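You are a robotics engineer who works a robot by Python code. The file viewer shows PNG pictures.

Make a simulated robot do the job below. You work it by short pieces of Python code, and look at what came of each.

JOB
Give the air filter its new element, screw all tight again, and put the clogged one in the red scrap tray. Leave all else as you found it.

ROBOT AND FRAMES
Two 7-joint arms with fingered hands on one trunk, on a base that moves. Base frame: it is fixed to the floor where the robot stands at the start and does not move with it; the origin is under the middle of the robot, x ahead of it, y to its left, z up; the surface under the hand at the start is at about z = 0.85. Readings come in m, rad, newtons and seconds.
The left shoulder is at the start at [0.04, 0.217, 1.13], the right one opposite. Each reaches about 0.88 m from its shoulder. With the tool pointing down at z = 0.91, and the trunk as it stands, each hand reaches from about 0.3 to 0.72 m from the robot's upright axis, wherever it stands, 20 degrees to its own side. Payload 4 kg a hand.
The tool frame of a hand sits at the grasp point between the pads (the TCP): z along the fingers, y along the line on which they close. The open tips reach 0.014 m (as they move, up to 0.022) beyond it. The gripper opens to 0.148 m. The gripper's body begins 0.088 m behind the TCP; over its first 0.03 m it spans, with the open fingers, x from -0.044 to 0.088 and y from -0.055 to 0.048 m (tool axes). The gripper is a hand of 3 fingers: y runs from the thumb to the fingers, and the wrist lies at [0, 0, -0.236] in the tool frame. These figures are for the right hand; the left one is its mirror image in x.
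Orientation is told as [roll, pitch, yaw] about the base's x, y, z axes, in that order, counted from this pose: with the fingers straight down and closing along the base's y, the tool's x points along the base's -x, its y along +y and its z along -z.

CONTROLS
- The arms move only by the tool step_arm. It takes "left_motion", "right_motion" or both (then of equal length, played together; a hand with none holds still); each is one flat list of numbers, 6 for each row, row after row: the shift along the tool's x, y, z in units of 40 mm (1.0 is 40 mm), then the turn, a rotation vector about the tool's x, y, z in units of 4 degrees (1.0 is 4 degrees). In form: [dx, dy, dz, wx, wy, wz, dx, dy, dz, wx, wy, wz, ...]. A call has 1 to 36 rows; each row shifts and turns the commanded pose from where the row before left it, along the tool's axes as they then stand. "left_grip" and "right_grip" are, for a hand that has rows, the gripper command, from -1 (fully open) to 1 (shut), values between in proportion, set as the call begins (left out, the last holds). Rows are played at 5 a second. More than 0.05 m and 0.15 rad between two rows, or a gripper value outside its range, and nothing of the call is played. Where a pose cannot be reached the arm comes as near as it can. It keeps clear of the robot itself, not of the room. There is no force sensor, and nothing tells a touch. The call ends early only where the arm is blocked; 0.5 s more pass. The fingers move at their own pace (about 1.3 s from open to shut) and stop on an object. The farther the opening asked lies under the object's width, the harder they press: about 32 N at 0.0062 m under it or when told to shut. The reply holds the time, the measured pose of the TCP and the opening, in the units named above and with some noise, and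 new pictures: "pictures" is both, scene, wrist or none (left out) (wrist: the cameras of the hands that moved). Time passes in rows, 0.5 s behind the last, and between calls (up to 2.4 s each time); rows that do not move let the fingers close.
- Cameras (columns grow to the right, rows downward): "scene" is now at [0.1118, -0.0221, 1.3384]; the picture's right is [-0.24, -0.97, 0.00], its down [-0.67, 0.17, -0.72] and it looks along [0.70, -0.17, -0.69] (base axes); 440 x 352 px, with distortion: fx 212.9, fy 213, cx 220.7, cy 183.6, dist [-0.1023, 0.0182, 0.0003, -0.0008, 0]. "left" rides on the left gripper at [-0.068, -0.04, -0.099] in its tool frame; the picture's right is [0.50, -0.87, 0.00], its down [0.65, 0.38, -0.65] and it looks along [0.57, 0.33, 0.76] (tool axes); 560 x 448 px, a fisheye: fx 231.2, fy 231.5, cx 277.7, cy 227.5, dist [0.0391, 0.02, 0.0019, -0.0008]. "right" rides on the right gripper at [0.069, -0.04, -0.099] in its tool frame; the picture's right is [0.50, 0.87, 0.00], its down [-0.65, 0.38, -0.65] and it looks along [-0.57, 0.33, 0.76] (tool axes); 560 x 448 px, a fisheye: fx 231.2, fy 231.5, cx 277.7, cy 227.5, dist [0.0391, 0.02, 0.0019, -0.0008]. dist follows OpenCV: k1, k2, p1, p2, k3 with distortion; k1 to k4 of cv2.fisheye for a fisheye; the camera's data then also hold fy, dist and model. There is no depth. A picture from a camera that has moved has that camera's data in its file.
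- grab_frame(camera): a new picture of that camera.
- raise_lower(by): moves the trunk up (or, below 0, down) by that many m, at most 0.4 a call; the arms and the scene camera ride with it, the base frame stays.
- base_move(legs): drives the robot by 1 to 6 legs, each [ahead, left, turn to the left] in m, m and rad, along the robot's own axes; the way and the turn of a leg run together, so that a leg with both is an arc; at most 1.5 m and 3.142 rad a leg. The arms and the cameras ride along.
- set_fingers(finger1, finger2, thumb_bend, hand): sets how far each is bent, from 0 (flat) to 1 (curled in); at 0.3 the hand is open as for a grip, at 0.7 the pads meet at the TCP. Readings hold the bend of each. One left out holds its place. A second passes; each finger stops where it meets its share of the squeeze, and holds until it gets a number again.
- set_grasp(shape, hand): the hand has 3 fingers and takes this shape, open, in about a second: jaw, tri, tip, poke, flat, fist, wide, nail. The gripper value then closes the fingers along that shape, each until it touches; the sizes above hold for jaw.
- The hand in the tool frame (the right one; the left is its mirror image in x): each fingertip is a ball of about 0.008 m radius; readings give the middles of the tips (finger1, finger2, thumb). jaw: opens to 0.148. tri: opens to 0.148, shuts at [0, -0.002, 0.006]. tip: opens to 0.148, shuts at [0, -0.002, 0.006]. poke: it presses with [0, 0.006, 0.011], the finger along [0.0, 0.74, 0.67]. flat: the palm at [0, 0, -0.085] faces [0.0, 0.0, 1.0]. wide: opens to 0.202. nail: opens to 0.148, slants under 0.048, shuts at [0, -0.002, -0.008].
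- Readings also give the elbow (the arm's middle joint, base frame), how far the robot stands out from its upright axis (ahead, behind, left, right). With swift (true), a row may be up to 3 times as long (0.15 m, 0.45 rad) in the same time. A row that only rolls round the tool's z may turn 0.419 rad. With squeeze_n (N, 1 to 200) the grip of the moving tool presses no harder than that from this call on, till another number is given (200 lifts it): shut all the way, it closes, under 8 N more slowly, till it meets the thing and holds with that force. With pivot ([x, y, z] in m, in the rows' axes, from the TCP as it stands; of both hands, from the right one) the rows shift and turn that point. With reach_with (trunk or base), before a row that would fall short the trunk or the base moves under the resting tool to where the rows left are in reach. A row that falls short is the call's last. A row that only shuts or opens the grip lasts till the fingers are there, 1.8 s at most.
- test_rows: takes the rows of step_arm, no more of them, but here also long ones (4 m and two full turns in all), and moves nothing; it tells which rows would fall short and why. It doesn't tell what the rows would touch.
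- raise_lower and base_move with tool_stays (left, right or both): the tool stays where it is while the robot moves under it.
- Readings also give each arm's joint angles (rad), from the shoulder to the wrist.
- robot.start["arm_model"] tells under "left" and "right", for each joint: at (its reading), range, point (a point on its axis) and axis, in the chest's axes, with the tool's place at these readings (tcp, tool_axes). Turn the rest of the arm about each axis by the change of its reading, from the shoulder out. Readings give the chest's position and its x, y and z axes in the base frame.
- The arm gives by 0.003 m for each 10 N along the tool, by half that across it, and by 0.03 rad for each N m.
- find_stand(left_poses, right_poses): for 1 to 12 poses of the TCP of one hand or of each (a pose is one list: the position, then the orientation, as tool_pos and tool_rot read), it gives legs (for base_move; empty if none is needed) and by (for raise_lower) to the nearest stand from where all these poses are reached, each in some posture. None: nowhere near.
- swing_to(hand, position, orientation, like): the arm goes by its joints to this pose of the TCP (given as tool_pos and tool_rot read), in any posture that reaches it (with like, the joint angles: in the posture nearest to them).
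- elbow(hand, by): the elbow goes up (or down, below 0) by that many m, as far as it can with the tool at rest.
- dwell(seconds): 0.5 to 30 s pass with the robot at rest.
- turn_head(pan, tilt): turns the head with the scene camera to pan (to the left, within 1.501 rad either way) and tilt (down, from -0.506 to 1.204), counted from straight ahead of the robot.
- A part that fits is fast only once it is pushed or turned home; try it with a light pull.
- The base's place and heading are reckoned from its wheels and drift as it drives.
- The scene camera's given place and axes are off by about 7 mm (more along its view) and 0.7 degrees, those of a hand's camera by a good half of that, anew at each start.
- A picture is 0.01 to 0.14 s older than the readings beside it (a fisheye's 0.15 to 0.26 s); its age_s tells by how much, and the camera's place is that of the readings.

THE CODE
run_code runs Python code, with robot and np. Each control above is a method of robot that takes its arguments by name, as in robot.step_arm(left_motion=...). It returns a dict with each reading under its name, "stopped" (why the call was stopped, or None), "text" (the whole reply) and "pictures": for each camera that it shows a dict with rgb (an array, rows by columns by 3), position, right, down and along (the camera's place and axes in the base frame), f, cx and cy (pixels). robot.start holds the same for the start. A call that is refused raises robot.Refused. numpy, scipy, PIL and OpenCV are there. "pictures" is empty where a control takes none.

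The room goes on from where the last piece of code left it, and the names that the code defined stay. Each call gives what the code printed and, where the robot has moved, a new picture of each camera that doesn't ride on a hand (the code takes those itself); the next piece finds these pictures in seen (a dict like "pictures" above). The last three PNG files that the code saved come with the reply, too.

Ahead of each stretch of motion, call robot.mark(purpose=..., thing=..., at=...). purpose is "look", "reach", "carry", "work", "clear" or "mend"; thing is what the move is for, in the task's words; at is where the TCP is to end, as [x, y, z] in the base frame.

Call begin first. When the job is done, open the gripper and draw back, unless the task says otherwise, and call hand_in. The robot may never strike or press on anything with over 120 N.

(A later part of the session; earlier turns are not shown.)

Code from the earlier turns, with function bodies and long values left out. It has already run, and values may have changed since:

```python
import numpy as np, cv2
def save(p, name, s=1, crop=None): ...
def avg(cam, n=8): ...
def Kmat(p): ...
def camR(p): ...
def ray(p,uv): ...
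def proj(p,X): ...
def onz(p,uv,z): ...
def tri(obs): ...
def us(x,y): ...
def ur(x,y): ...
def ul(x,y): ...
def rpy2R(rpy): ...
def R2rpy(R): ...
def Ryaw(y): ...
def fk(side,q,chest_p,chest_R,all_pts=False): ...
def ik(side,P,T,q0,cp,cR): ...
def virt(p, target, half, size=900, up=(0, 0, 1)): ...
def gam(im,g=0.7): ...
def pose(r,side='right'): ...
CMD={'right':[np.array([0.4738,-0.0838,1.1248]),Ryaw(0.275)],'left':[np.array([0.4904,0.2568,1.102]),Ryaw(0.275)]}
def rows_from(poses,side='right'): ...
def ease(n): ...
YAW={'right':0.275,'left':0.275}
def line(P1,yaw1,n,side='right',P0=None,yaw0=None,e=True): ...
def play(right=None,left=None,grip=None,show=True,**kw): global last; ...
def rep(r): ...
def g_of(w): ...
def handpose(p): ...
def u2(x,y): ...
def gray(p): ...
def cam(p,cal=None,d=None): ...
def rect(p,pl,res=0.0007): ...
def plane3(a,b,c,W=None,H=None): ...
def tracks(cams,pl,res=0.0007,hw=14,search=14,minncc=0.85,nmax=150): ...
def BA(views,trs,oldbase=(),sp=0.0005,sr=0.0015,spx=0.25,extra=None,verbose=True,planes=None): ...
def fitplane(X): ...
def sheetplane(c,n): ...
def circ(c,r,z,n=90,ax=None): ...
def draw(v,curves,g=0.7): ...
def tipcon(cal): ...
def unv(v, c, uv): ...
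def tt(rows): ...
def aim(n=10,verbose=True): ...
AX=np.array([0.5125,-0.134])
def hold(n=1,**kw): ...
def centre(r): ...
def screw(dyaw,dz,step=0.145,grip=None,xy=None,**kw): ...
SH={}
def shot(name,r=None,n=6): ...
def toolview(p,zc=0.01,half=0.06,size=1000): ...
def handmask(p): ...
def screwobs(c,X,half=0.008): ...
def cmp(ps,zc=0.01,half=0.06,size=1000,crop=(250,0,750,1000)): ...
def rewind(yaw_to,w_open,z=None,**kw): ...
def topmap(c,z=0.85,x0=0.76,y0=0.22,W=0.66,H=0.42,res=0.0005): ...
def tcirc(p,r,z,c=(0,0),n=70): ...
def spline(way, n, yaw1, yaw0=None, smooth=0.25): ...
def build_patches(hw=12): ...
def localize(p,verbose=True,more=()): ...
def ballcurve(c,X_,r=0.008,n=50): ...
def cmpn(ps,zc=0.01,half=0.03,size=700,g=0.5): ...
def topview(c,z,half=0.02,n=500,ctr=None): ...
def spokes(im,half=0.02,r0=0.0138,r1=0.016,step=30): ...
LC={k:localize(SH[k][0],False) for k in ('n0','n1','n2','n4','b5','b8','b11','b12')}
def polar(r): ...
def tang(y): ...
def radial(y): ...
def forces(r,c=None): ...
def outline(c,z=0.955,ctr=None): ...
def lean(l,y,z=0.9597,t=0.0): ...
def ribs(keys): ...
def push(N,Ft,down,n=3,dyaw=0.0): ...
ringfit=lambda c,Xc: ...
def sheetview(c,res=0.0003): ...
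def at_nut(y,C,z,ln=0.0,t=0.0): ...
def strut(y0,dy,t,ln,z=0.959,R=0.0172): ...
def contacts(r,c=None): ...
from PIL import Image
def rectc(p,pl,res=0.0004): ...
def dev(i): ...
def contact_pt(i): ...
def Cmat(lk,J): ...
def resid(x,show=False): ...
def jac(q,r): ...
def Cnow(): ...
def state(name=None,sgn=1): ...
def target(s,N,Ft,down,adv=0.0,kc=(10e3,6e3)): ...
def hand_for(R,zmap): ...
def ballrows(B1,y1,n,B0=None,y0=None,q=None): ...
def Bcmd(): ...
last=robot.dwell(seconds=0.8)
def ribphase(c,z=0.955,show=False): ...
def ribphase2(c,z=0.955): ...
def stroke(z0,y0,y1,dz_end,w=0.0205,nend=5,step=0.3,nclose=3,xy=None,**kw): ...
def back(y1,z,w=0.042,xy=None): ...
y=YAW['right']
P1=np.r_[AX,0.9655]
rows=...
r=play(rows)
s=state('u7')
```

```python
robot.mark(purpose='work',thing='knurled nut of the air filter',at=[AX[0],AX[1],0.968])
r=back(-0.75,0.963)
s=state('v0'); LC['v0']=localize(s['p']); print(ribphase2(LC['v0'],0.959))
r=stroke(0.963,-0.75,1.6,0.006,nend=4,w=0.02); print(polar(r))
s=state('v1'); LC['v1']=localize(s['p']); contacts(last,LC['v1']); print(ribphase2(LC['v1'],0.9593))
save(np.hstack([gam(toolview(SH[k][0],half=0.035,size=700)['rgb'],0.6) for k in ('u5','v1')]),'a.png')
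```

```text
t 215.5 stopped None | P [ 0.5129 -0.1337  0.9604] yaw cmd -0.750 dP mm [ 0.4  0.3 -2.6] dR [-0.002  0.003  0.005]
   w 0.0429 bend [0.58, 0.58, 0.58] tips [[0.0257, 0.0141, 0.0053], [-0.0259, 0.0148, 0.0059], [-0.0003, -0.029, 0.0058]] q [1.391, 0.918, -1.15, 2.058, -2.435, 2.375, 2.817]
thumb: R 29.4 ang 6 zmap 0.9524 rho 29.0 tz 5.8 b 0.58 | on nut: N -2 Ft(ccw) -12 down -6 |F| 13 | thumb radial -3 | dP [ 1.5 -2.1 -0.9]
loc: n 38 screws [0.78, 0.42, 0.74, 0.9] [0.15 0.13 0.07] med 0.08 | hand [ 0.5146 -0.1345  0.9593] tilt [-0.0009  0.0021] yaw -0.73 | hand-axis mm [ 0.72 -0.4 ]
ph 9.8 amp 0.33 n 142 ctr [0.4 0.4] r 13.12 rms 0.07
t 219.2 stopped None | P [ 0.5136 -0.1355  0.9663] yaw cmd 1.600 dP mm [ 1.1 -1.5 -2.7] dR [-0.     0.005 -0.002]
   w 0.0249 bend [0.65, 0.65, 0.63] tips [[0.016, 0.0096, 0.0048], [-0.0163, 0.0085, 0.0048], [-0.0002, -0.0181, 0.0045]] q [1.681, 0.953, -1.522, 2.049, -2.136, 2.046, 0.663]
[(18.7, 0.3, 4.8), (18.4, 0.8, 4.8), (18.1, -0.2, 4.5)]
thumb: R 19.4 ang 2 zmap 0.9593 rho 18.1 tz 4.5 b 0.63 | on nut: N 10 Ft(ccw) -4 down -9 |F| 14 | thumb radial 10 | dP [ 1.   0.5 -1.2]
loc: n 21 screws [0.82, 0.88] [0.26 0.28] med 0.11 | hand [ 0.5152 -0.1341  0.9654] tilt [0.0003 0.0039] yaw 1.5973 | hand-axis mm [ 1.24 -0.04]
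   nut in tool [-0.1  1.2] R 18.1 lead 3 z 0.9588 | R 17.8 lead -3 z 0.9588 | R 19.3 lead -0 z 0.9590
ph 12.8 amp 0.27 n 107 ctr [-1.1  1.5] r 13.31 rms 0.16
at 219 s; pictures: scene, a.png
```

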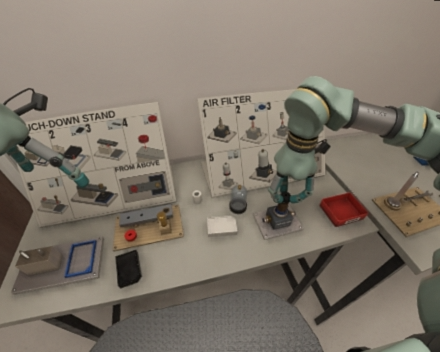

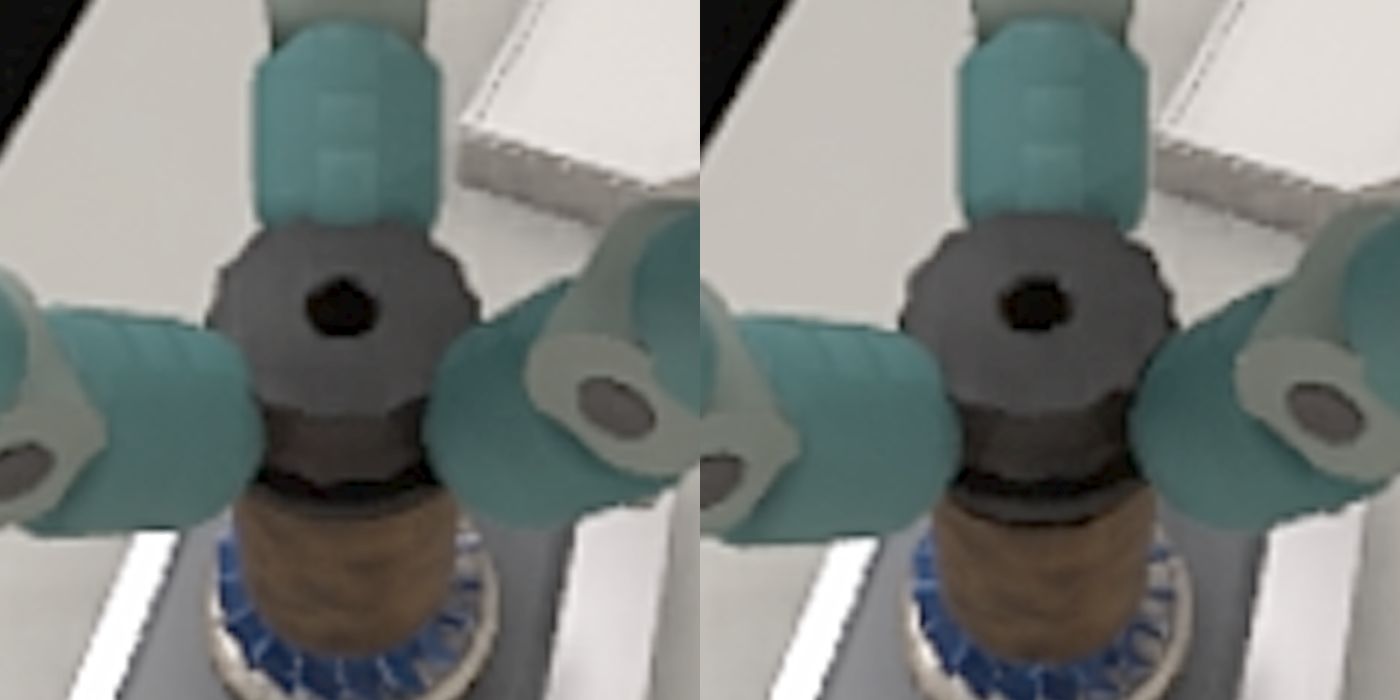

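```python
from scipy.interpolate import PchipInterpolator
def path(way,n,yaw1,y0=None,P0=None,ey=(0,1),slow=0.6):
    P0=CMD['right'][0] if P0 is None else P0; y0=YAW['right'] if y0 is None else y0
    W=np.array([P0]+[np.array(w,float) for w in way]); d=np.r_[0,np.cumsum(np.linalg.norm(np.diff(W,axis=0),axis=1))]
    f=PchipInterpolator(d/d[-1],W,axis=0); u=np.arange(1,n+1)/n; sfrac=(1-slow)*u+slow*(3*u**2-2*u**3)
    k=np.clip((u-ey[0])/(ey[1]-ey[0]),0,1)
    return [(f(a),y0+(yaw1-y0)*b) for a,b in zip(sfrac,k)]
def chk(rows):
    P=np.array([CMD['right'][0]]+[p for p,_ in rows]); Y=np.array([YAW['right']]+[y for _,y in rows])
    print('steps mm',np.round(np.linalg.norm(np.diff(P,axis=0),axis=1)*1000).astype(int),'max dyaw %.3f'%abs(np.diff(Y)).max())
NUT=np.array([0.612,-0.225])
up=np.r_[AX,0.981]
rows=line(up,1.6,2,e=False)+path([np.r_[AX+0.08*(NUT-AX),0.995],np.r_[AX+0.55*(NUT-AX),0.985],np.r_[AX+0.95*(NUT-AX),0.93],np.r_[NUT,0.89],np.r_[NUT,0.874]],10,1.1,P0=up,y0=1.6)
rows+=line(np.r_[NUT,0.8675],1.1,2,P0=rows[-1][0],yaw0=1.1,e=False)
chk(rows)
robot.mark(purpose='carry',thing='knurled nut of the air filter',at=[NUT[0],NUT[1],0.866])
r=play(rows); print(polar(r))
p=shot('v2'); LC['v2']=localize(p)
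save(gam(toolview(p,half=0.05)['rgb'],0.6),'a.png'); save(p,'b.png',2)
```

```text
steps mm [ 6  6 14 15 24 27 27 31 26 23 19 12  3  3] max dyaw 0.050
t 222.4 stopped None | P [ 0.6138 -0.225   0.866 ] yaw cmd 1.100 dP mm [ 1.8  0.  -1.5] dR [ 0.002  0.002 -0.001]
   w 0.0241 bend [0.65, 0.65, 0.64] tips [[0.016, 0.0096, 0.0048], [-0.0153, 0.0091, 0.0048], [0.0004, -0.0166, 0.0043]] q [1.449, 1.026, -1.532, 1.642, -2.213, 1.822, 0.789]
[(18.7, 0.3, 4.8), (17.8, -0.2, 4.8), (16.6, 0.4, 4.3)]
v2 cam-derived hand [ 0.6142 -0.2255  0.8649] [-0.0003  0.0015  1.0998]
loc: n 8 screws [0.36, 0.54] [] med 0.17 | hand [ 0.6151 -0.2251  0.8659] tilt [-0.0017  0.0019] yaw 1.101 | hand-axis mm [101.16 -91.04]
at 222 s; pictures: scene, a.png, b.png
```

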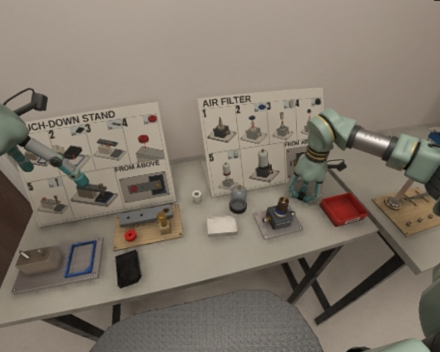

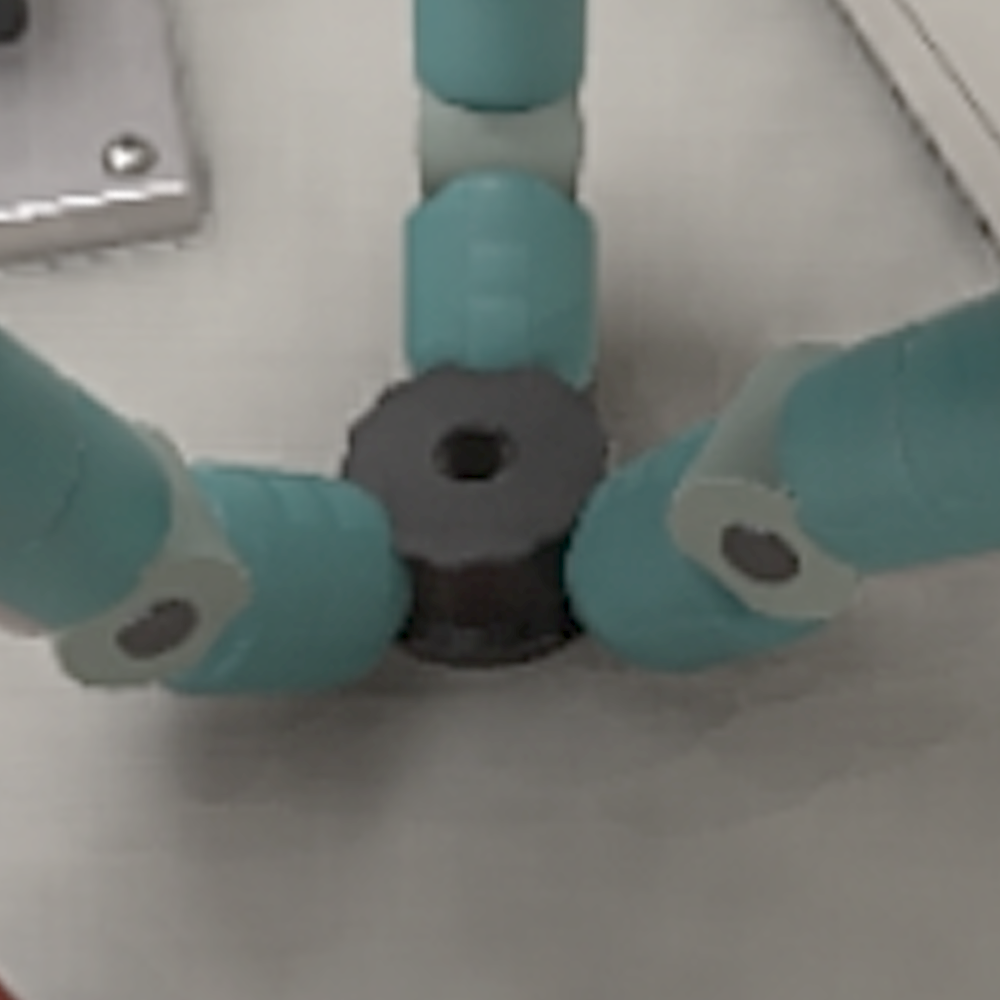

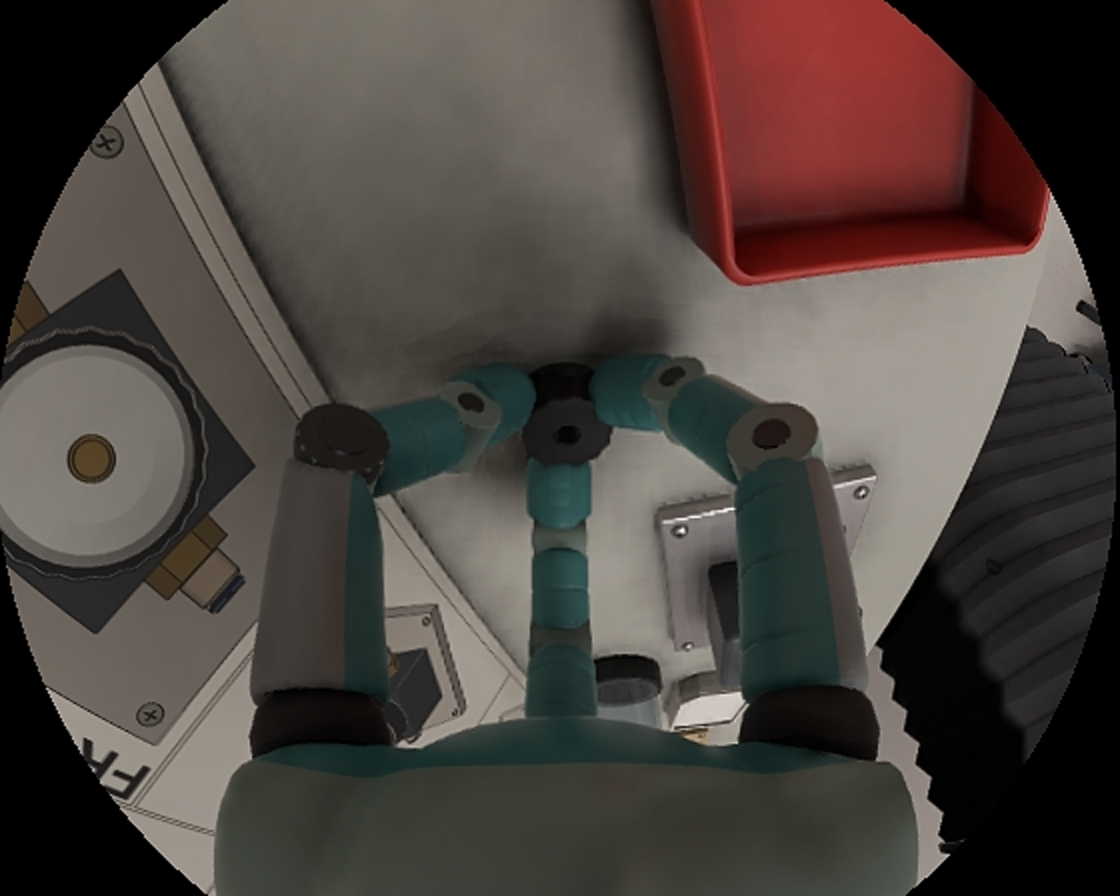

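```python
r=play([(np.r_[NUT,0.8643],1.1)])
robot.mark(purpose='clear',thing='knurled nut of the air filter',at=[NUT[0],NUT[1],0.885])
r=play([(np.r_[NUT,0.8655],1.1),(np.r_[NUT,0.868],1.1)],grip=g_of(0.044))
p=shot('v3'); LC['v3']=localize(p); print(polar(r))
save(gam(toolview(p,half=0.05)['rgb'],0.6),'a.png')
```

```text
t 223.2 stopped None | P [ 0.6142 -0.2244  0.8655] yaw cmd 1.100 dP mm [2.2 0.6 1.2] dR [-0.     0.001  0.002]
   w 0.0242 bend [0.65, 0.66, 0.64] tips [[0.0165, 0.0095, 0.005], [-0.0153, 0.0091, 0.0048], [0.0004, -0.0166, 0.0043]] q [1.447, 1.025, -1.531, 1.639, -2.211, 1.82, 0.787]
t 224.3 stopped None | P [ 0.6119 -0.2239  0.8646] yaw cmd 1.100 dP mm [-0.1  1.1 -3.4] dR [-0.     0.001  0.002]
   w 0.044 bend [0.58, 0.59, 0.58] tips [[0.0268, 0.0152, 0.006], [-0.0247, 0.0141, 0.0063], [0.0003, -0.029, 0.0061]] q [1.447, 1.026, -1.531, 1.644, -2.213, 1.822, 0.791]
v3 cam-derived hand [ 0.6136 -0.2248  0.8629] [0.0006 0.0021 1.0996]
loc: n 5 screws [0.34, 0.51] [] med 0.07 | hand [ 0.6147 -0.2243  0.8632] tilt [-0.0021  0.0018] yaw 1.0998 | hand-axis mm [100.76 -90.27]
[(30.8, -0.2, 6.0), (28.4, 0.1, 6.3), (29.0, 0.3, 6.1)]
at 224 s; pictures: scene, a.png
```

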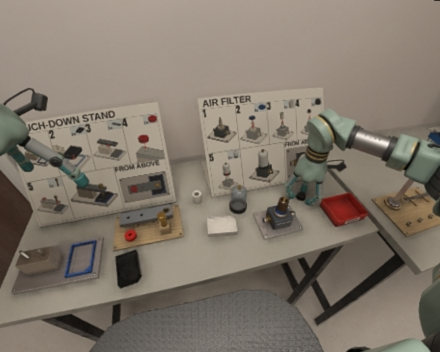

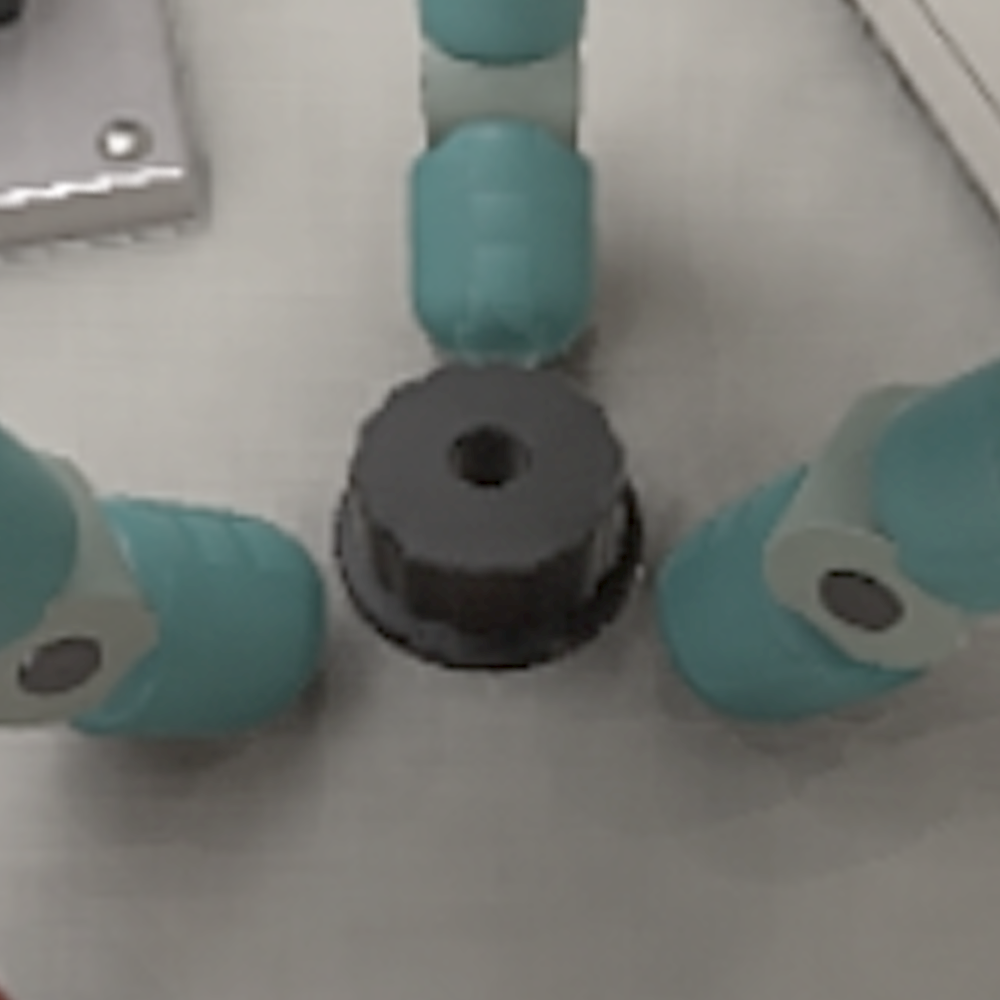

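```python
G=np.r_[AX,0.9425]
rows=path([np.r_[NUT,0.895],np.r_[AX+0.9*(NUT-AX),0.945],np.r_[AX+0.5*(NUT-AX),0.99],np.r_[AX+0.08*(NUT-AX),0.992],np.r_[AX,0.978]],10,0.7)
rows+=line(G,0.7,3,P0=rows[-1][0],yaw0=0.7,e=False)
chk(rows)
robot.mark(purpose='reach',thing='clogged element',at=[float(v) for v in G])
r=play(rows); print(polar(r))
p=shot('w0'); LC['w0']=localize(p); contacts(last,LC['w0'])
save(gam(toolview(p,half=0.04)['rgb'],0.6),'a.png')
```

```text
steps mm [13 19 25 26 30 30 26 26 16 14 12 12 12] max dyaw 0.040
t 227.5 stopped None | P [ 0.5135 -0.133   0.9407] yaw cmd 0.700 dP mm [ 1.   1.  -1.8] dR [-0.003 -0.001  0.003]
   w 0.0453 bend [0.58, 0.58, 0.58] tips [[0.0268, 0.0152, 0.006], [-0.026, 0.0148, 0.0057], [0.0, -0.0304, 0.0053]] q [1.531, 0.949, -1.388, 2.066, -2.257, 2.124, 1.529]
[(30.8, -0.2, 6.0), (29.9, 0.2, 5.7), (30.4, 0.0, 5.3)]
w0 cam-derived hand [ 0.5144 -0.133   0.9397] [-0.0035  0.0025  0.702 ]
loc: n 35 screws [0.56, 0.8, 0.9] [0.15 0.38] med 0.09 | hand [ 0.514  -0.134   0.9393] tilt [-0.0031 -0.0009] yaw 0.7064 | hand-axis mm [0.08 0.07]
   nut in tool [0.1 0. ] R 30.7 lead -0 z 0.9315 | R 30.0 lead -0 z 0.9317 | R 30.4 lead 0 z 0.9322
at 228 s; pictures: scene, a.png
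```

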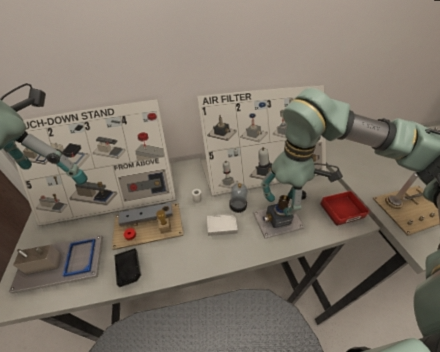

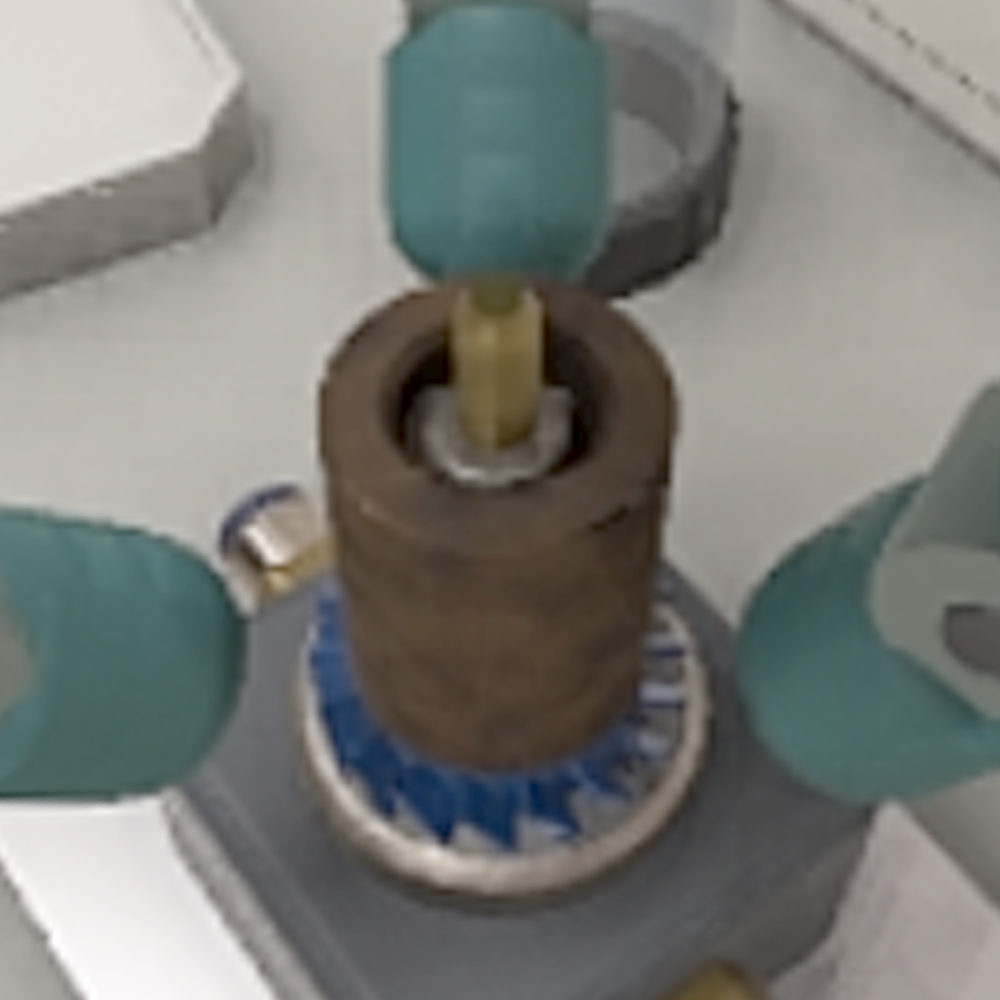

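```python
def planmap(c,z,x0,x1,y0,y1,res=0.0003):
    xs=np.arange(x1,x0,-res); ys=np.arange(y1,y0,-res)
    G=np.stack([xs[:,None]+0*ys[None],ys[None]+0*xs[:,None],np.full((len(xs),len(ys)),z)],-1)
    uv=proj(c,G.reshape(-1,3)).reshape(len(xs),len(ys),2).astype(np.float32)
    im=gam(cv2.remap(c['rgb'],uv[...,0],uv[...,1],cv2.INTER_CUBIC),0.7).copy()
    for x in np.arange(np.ceil(x0*50)/50,x1,0.02):
        v=int(round((x1-x)/res)); cv2.line(im,(0,v),(im.shape[1],v),(0,255,255),1); cv2.putText(im,'%.2f'%x,(2,v-2),0,0.45,(0,0,255),1)
    for y in np.arange(np.ceil(y0*50)/50,y1,0.02):
        u=int(round((y1-y)/res)); cv2.line(im,(u,0),(u,im.shape[0]),(0,255,255),1); cv2.putText(im,'%.2f'%y,(u+2,12),0,0.45,(0,0,255),1)
    return im
ims=[planmap(LC[k],0.878,0.47,0.64,-0.43,-0.26,0.00033) for k in ('v3','s0','w0')]
ims2=[planmap(LC[k],0.849,0.47,0.64,-0.43,-0.26,0.00033) for k in ('v3','s0','w0')]
Image.fromarray(np.vstack([np.hstack(ims),np.hstack(ims2)])).save('a.png')
```

```text
at 228 s; pictures: a.png
```

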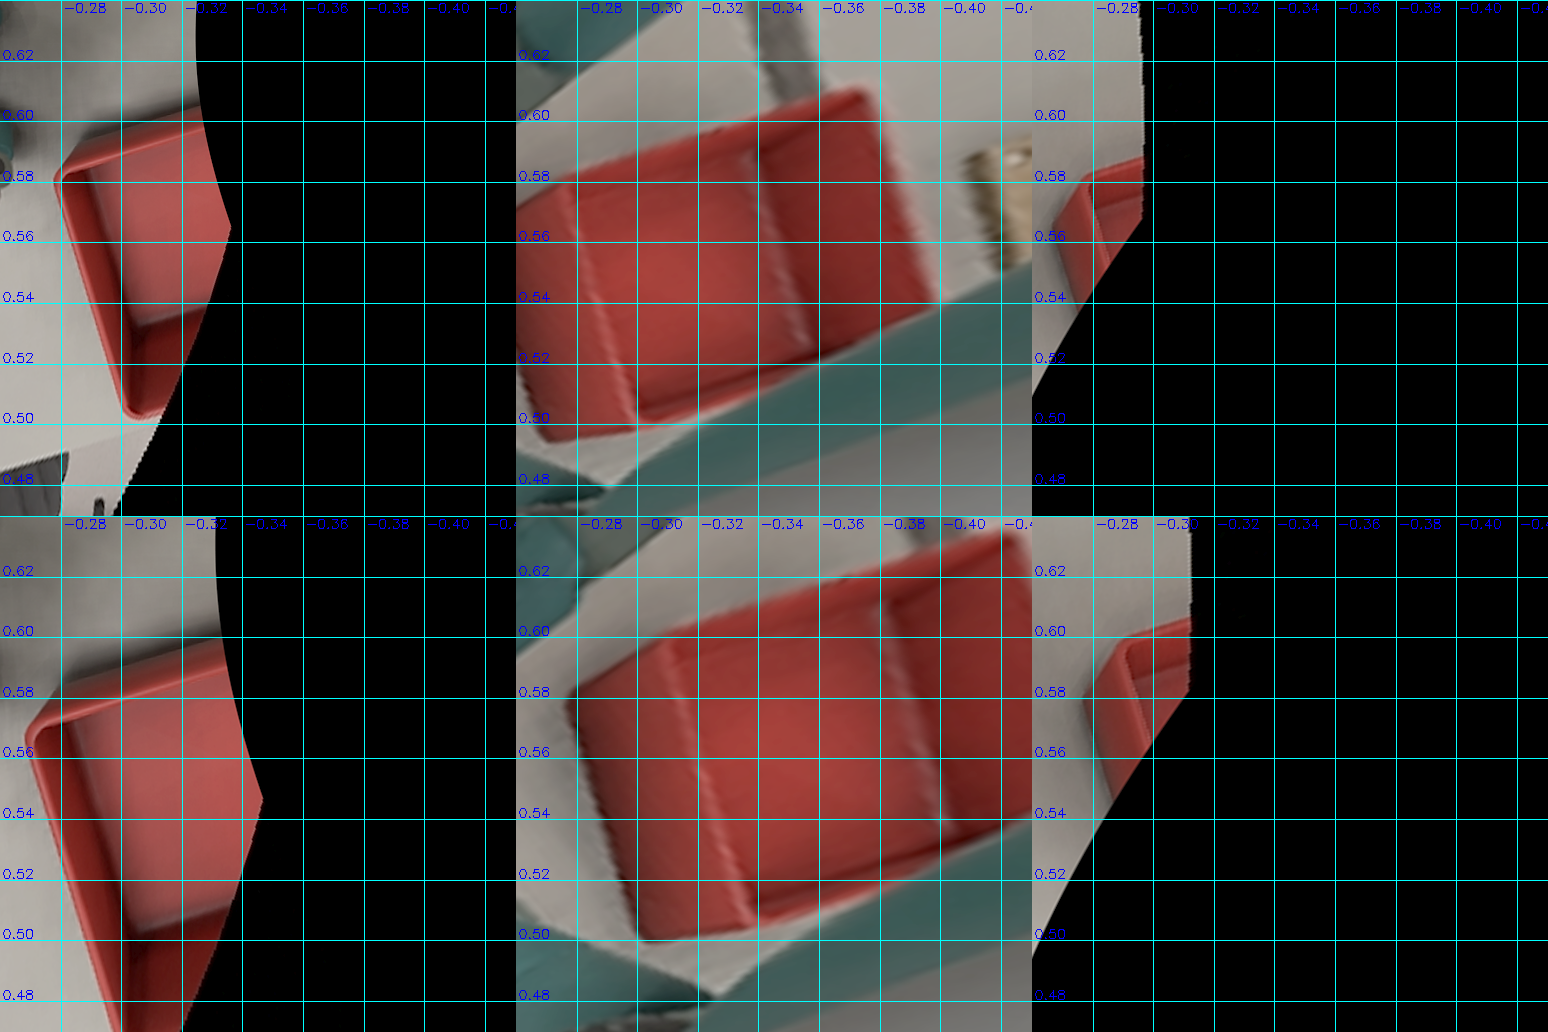

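```python
G=np.r_[AX,0.945]
r=play([(G,0.7)]*3,grip=g_of(0.0225)); print(polar(r))
p=shot('w1'); LC['w1']=localize(p); contacts(last,LC['w1'])
TR=np.array([0.5555,-0.338])
robot.mark(purpose='carry',thing='clogged element',at=[TR[0],TR[1],0.886])
r=play(line(np.r_[AX,1.003],0.7,5)); print(polar(r))
p=shot('w2'); LC['w2']=localize(p)
save(np.hstack([gam(toolview(SH['w1'][0],zc=0.02,half=0.045,size=750)['rgb'],0.6),gam(toolview(p,zc=0.045,half=0.06,size=750)['rgb'],0.6)]),'a.png')
```

```text
t 228.8 stopped None | P [ 0.5128 -0.1331  0.9422] yaw cmd 0.700 dP mm [ 0.3  0.9 -2.8] dR [-0.002 -0.002  0.003]
   w 0.029 bend [0.66, 0.66, 0.63] tips [[0.0153, 0.0086, 0.0046], [-0.0152, 0.0087, 0.0032], [0.0005, -0.0177, 0.0039]] q [1.536, 0.951, -1.388, 2.065, -2.253, 2.129, 1.524]
[(17.6, -0.2, 4.6), (17.5, 0.1, 3.2), (17.7, 0.5, 3.9)]
w1 cam-derived hand [ 0.5139 -0.1347  0.9408] [-0.0041  0.0031  0.7034]
loc: n 35 screws [0.52, 0.78, 0.91, 0.52] [0.05 0.36] med 0.08 | hand [ 0.5141 -0.1346  0.9411] tilt [-0.0024 -0.0018] yaw 0.7061 | hand-axis mm [ 0.18 -0.5 ]
   nut in tool [-0.2  0.5] R 17.5 lead 2 z 0.9347 | R 17.1 lead -1 z 0.9361 | R 18.2 lead -1 z 0.9355
t 230.5 stopped None | P [ 0.5124 -0.1345  1.0013] yaw cmd 0.700 dP mm [-0.1 -0.5 -1.7] dR [-0.002 -0.002  0.003]
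   w 0.0293 bend [0.66, 0.66, 0.63] tips [[0.0155, 0.0082, 0.0035], [-0.0152, 0.0087, 0.0032], [0.0005, -0.0177, 0.0039]] q [1.681, 0.934, -1.379, 2.026, -2.197, 2.248, 1.454]
[(17.5, -0.6, 3.5), (17.5, 0.1, 3.2), (17.7, 0.5, 3.9)]
w2 cam-derived hand [ 0.5124 -0.1338  1.0003] [-0.0035  0.002   0.7034]
loc: n 44 screws [0.49, 0.79, 0.85, 0.85] [0.6  0.67 0.94] med 0.08 | hand [ 0.5135 -0.1336  1.0003] tilt [-0.0041  0.0003] yaw 0.7046 | hand-axis mm [-0.44  0.48]
at 230 s; pictures: scene, a.png
```

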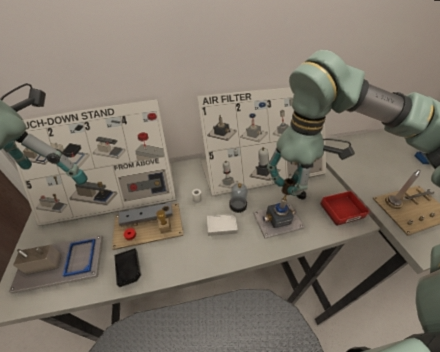

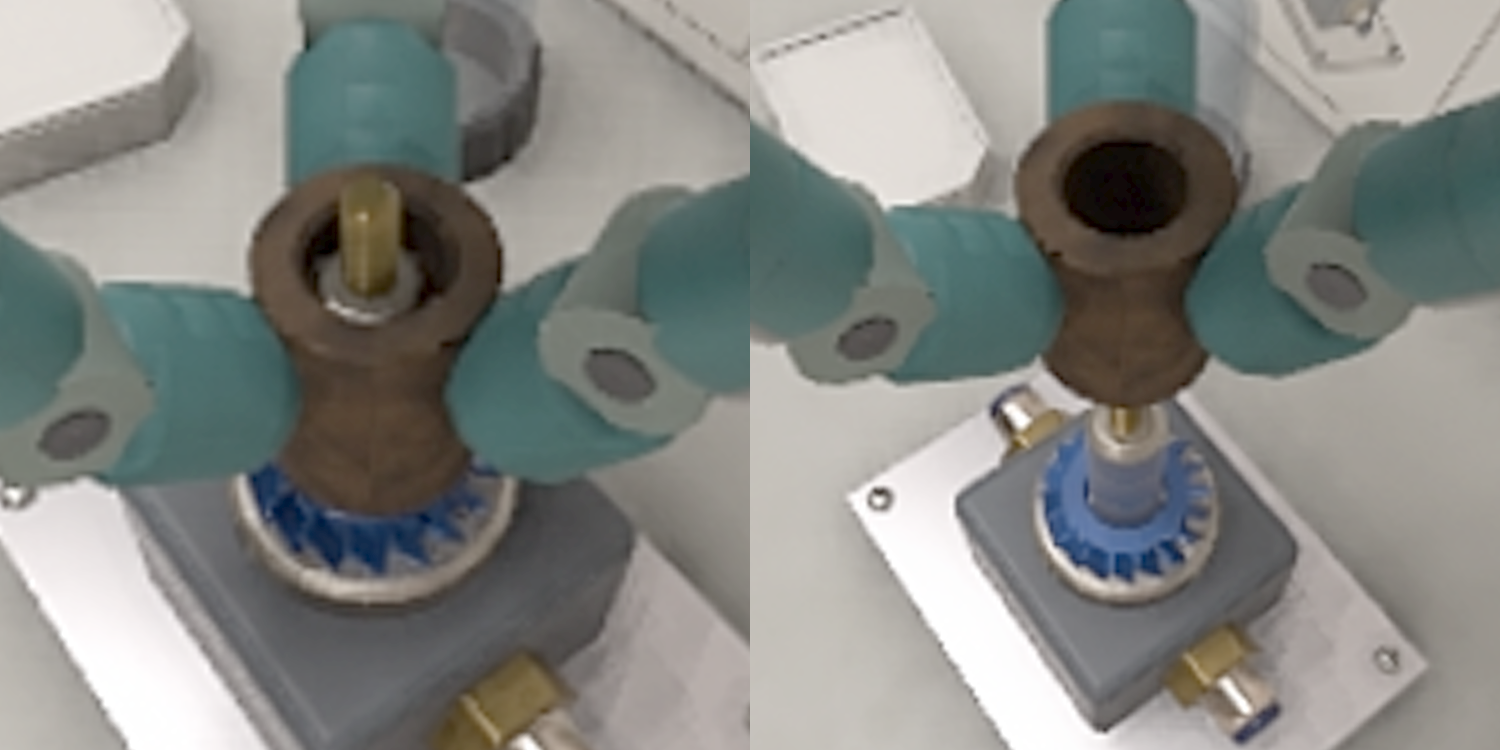

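```python
rows=path([np.r_[AX+0.3*(TR-AX),1.003],np.r_[AX+0.75*(TR-AX),0.975],np.r_[AX+0.97*(TR-AX),0.935],np.r_[TR,0.90]],10,0.28)
rows+=line(np.r_[TR,0.8865],0.28,2,P0=rows[-1][0],yaw0=0.28,e=False)
chk(rows)
r=play(rows); print(polar(r))
p=shot('w3'); LC['w3']=localize(p)
save(gam(toolview(p,zc=0.02,half=0.07)['rgb'],0.7),'a.png')
Image.fromarray(np.hstack([planmap(LC['w3'],z,0.47,0.64,-0.43,-0.26,0.0003) for z in (0.878,0.849)])).save('b.png')
```

```text
steps mm [15 22 27 31 34 33 33 27 21 16  7  7] max dyaw 0.042
t 234.0 stopped None | P [ 0.5567 -0.34    0.8838] yaw cmd 0.280 dP mm [ 1.2 -2.  -2.7] dR [-0.002  0.002  0.002]
   w 0.0294 bend [0.66, 0.66, 0.63] tips [[0.0151, 0.0087, 0.0033], [-0.0152, 0.0087, 0.0032], [0.0005, -0.0177, 0.0039]] q [1.412, 1.349, -1.442, 1.803, -2.215, 1.887, 1.412]
[(17.4, -0.0, 3.3), (17.5, 0.1, 3.2), (17.7, 0.5, 3.9)]
w3 cam-derived hand [ 0.5581 -0.3389  0.883 ] [-0.0014  0.0022  0.2819]
loc: n 3 screws [0.5, 0.39] [] med 0.06 | hand [ 0.5579 -0.3396  0.8821] tilt [-0.0026  0.003 ] yaw 0.2813 | hand-axis mm [  43.96 -205.55]
at 234 s; pictures: scene, a.png, b.png
```

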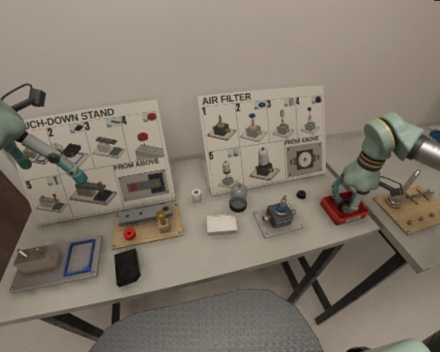

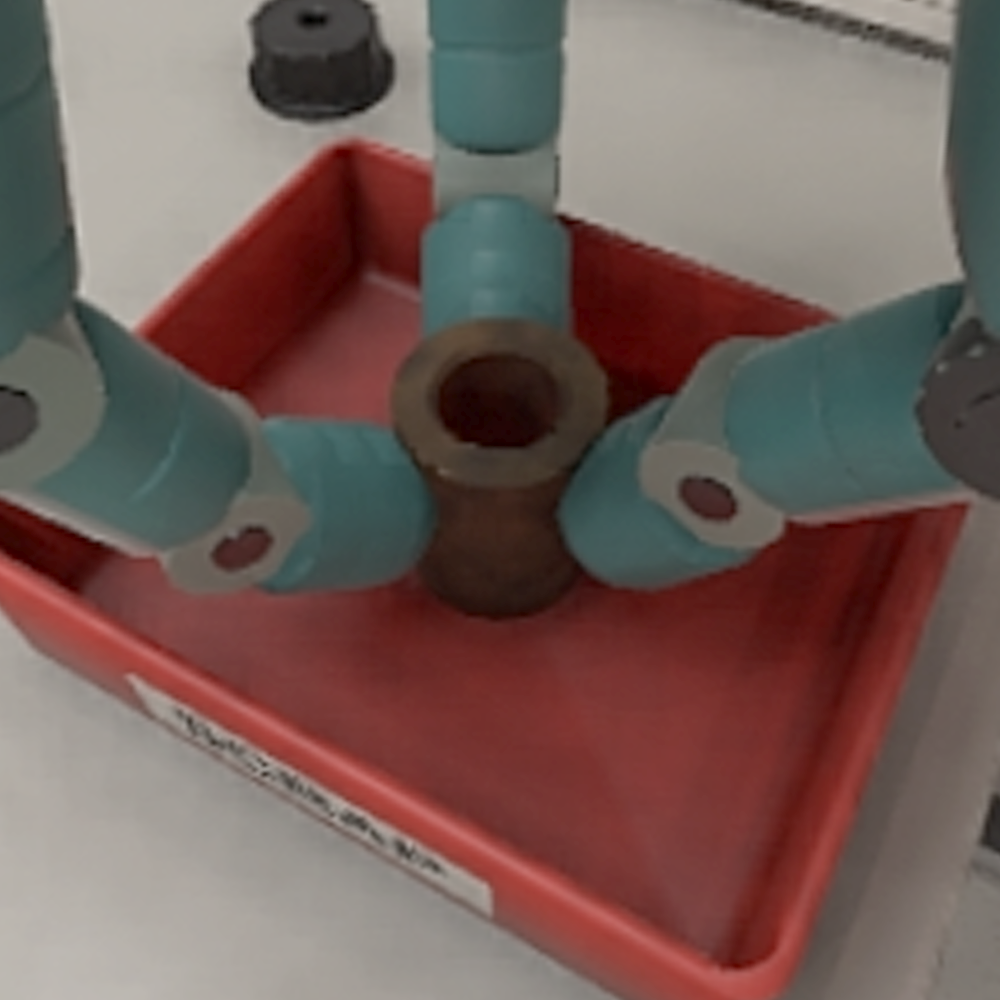

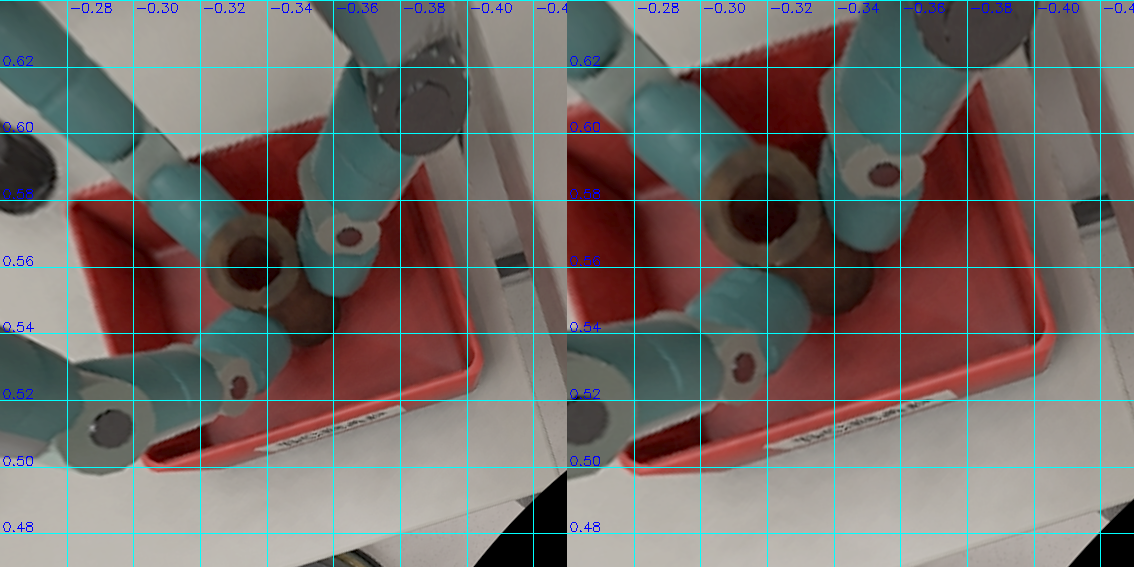

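```python
robot.mark(purpose='clear',thing='clogged element',at=[TR[0],TR[1],0.89])
r=play([(np.r_[TR,0.8855],0.28),(np.r_[TR,0.8875],0.28)],grip=g_of(0.037)); print(polar(r))
p=shot('w4')
sc=avg('scene',8)
NEW=np.array([0.5855,0.1082])
a=virt(sc,np.r_[NEW,0.87],0.13,size=700)['rgb']
b=gam(virt(LC['w2'],np.r_[NEW,0.87],0.13,size=700)['rgb'],0.8)
c=gam(toolview(p,zc=0.02,half=0.07,size=700)['rgb'],0.7)
d=gam(virt(cam(SH['b16'][0]),np.r_[NEW,0.87],0.13,size=700)['rgb'],0.8)
Image.fromarray(np.vstack([np.hstack([a,b]),np.hstack([c,d])])).save('a.png')
Image.fromarray(topmap(sc,0.86,y0=0.32)).save('b.png')
```

```text
t 235.0 stopped None | P [ 0.5582 -0.3371  0.8846] yaw cmd 0.280 dP mm [ 2.7  0.9 -2.9] dR [-0.002  0.002  0.002]
   w 0.034 bend [0.64, 0.64, 0.61] tips [[0.0184, 0.0101, 0.0039], [-0.0175, 0.0102, 0.0037], [0.0001, -0.0219, 0.0046]] q [1.415, 1.346, -1.44, 1.803, -2.217, 1.892, 1.412]
[(21.0, -0.5, 3.9), (20.3, -0.1, 3.7), (21.9, 0.1, 4.6)]
w4 cam-derived hand [ 0.5582 -0.338   0.8847] [-0.0007  0.0028  0.2827]
at 235 s; pictures: scene, a.png, b.png
```

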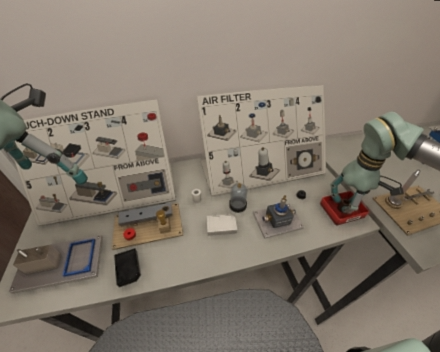

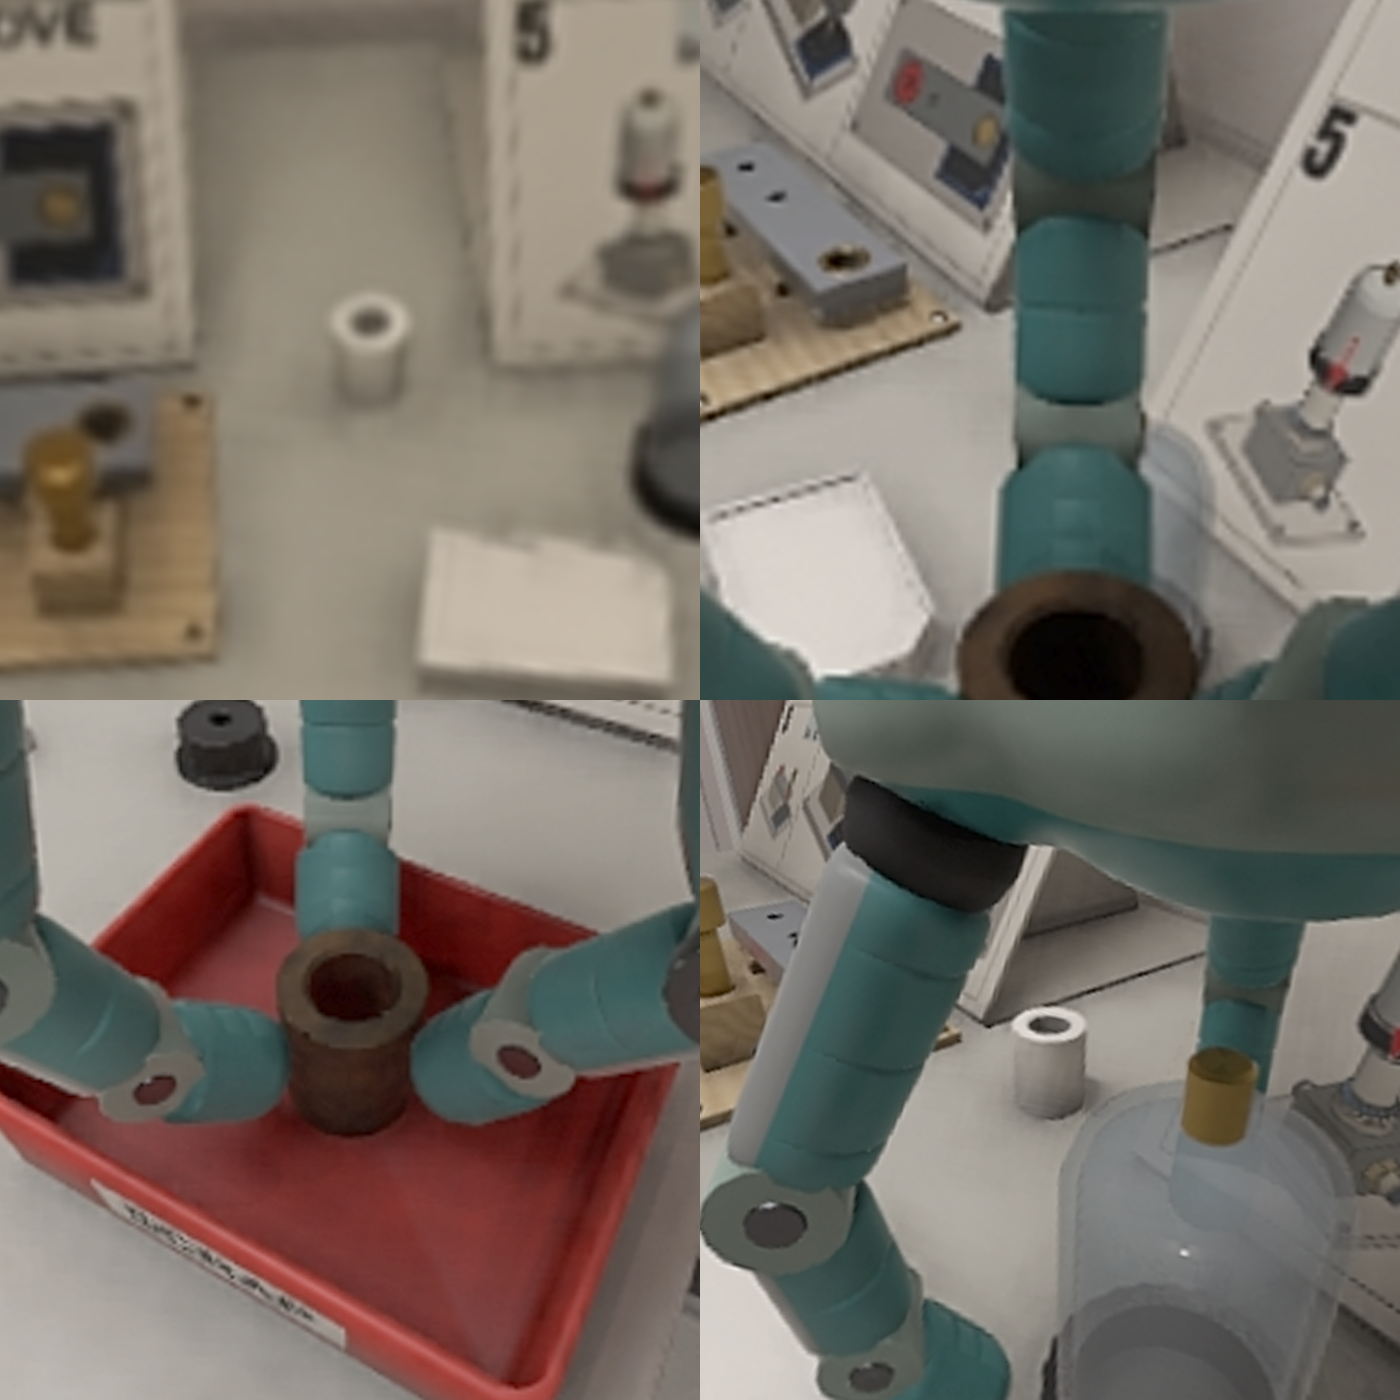

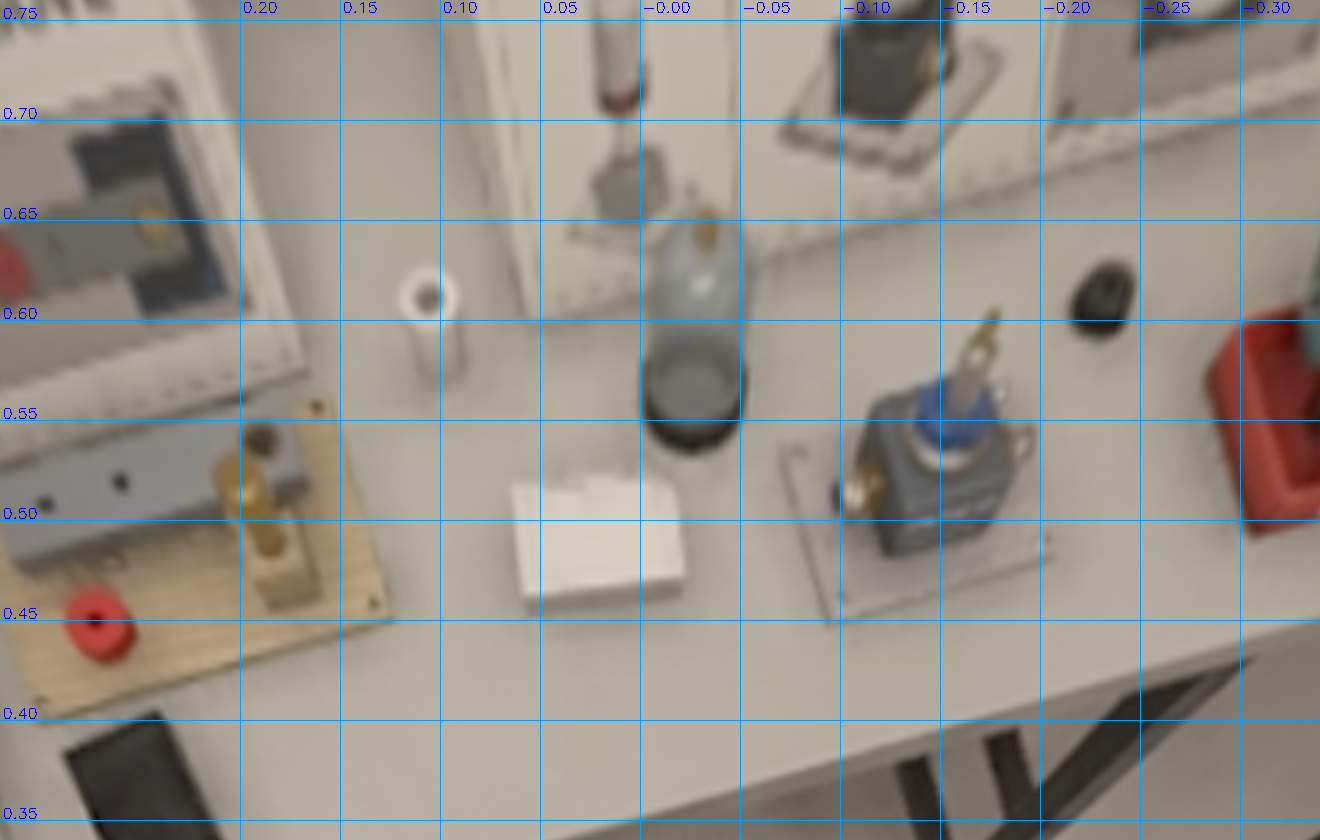

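```python
NEWc=NEW-np.array([0.0014,0.0])
rows=path([np.r_[TR,0.915],[0.552,-0.30,0.965],[0.555,-0.15,0.995],[0.565,0.0,0.995],[0.58,0.09,0.975],np.r_[NEWc,0.925]],16,-0.26)
chk(rows)
ps=[(p,Ryaw(y)) for p,y in rows+[(np.r_[NEWc,0.882],-0.26)]]
t=robot.test_rows(right_motion=[float(x) for x in rows_from(ps).ravel()]); print(t['text'])
```

```text
steps mm [18 23 33 31 36 43 46 44 44 43 41 42 35 21 25 21] max dyaw 0.034
every row is in reach
right fingertips at the last pose, as now bent (base frame): [[0.569, 0.123, 0.875], [0.604, 0.115, 0.875], [0.578, 0.087, 0.875]]
at 235 s; pictures: scene
```

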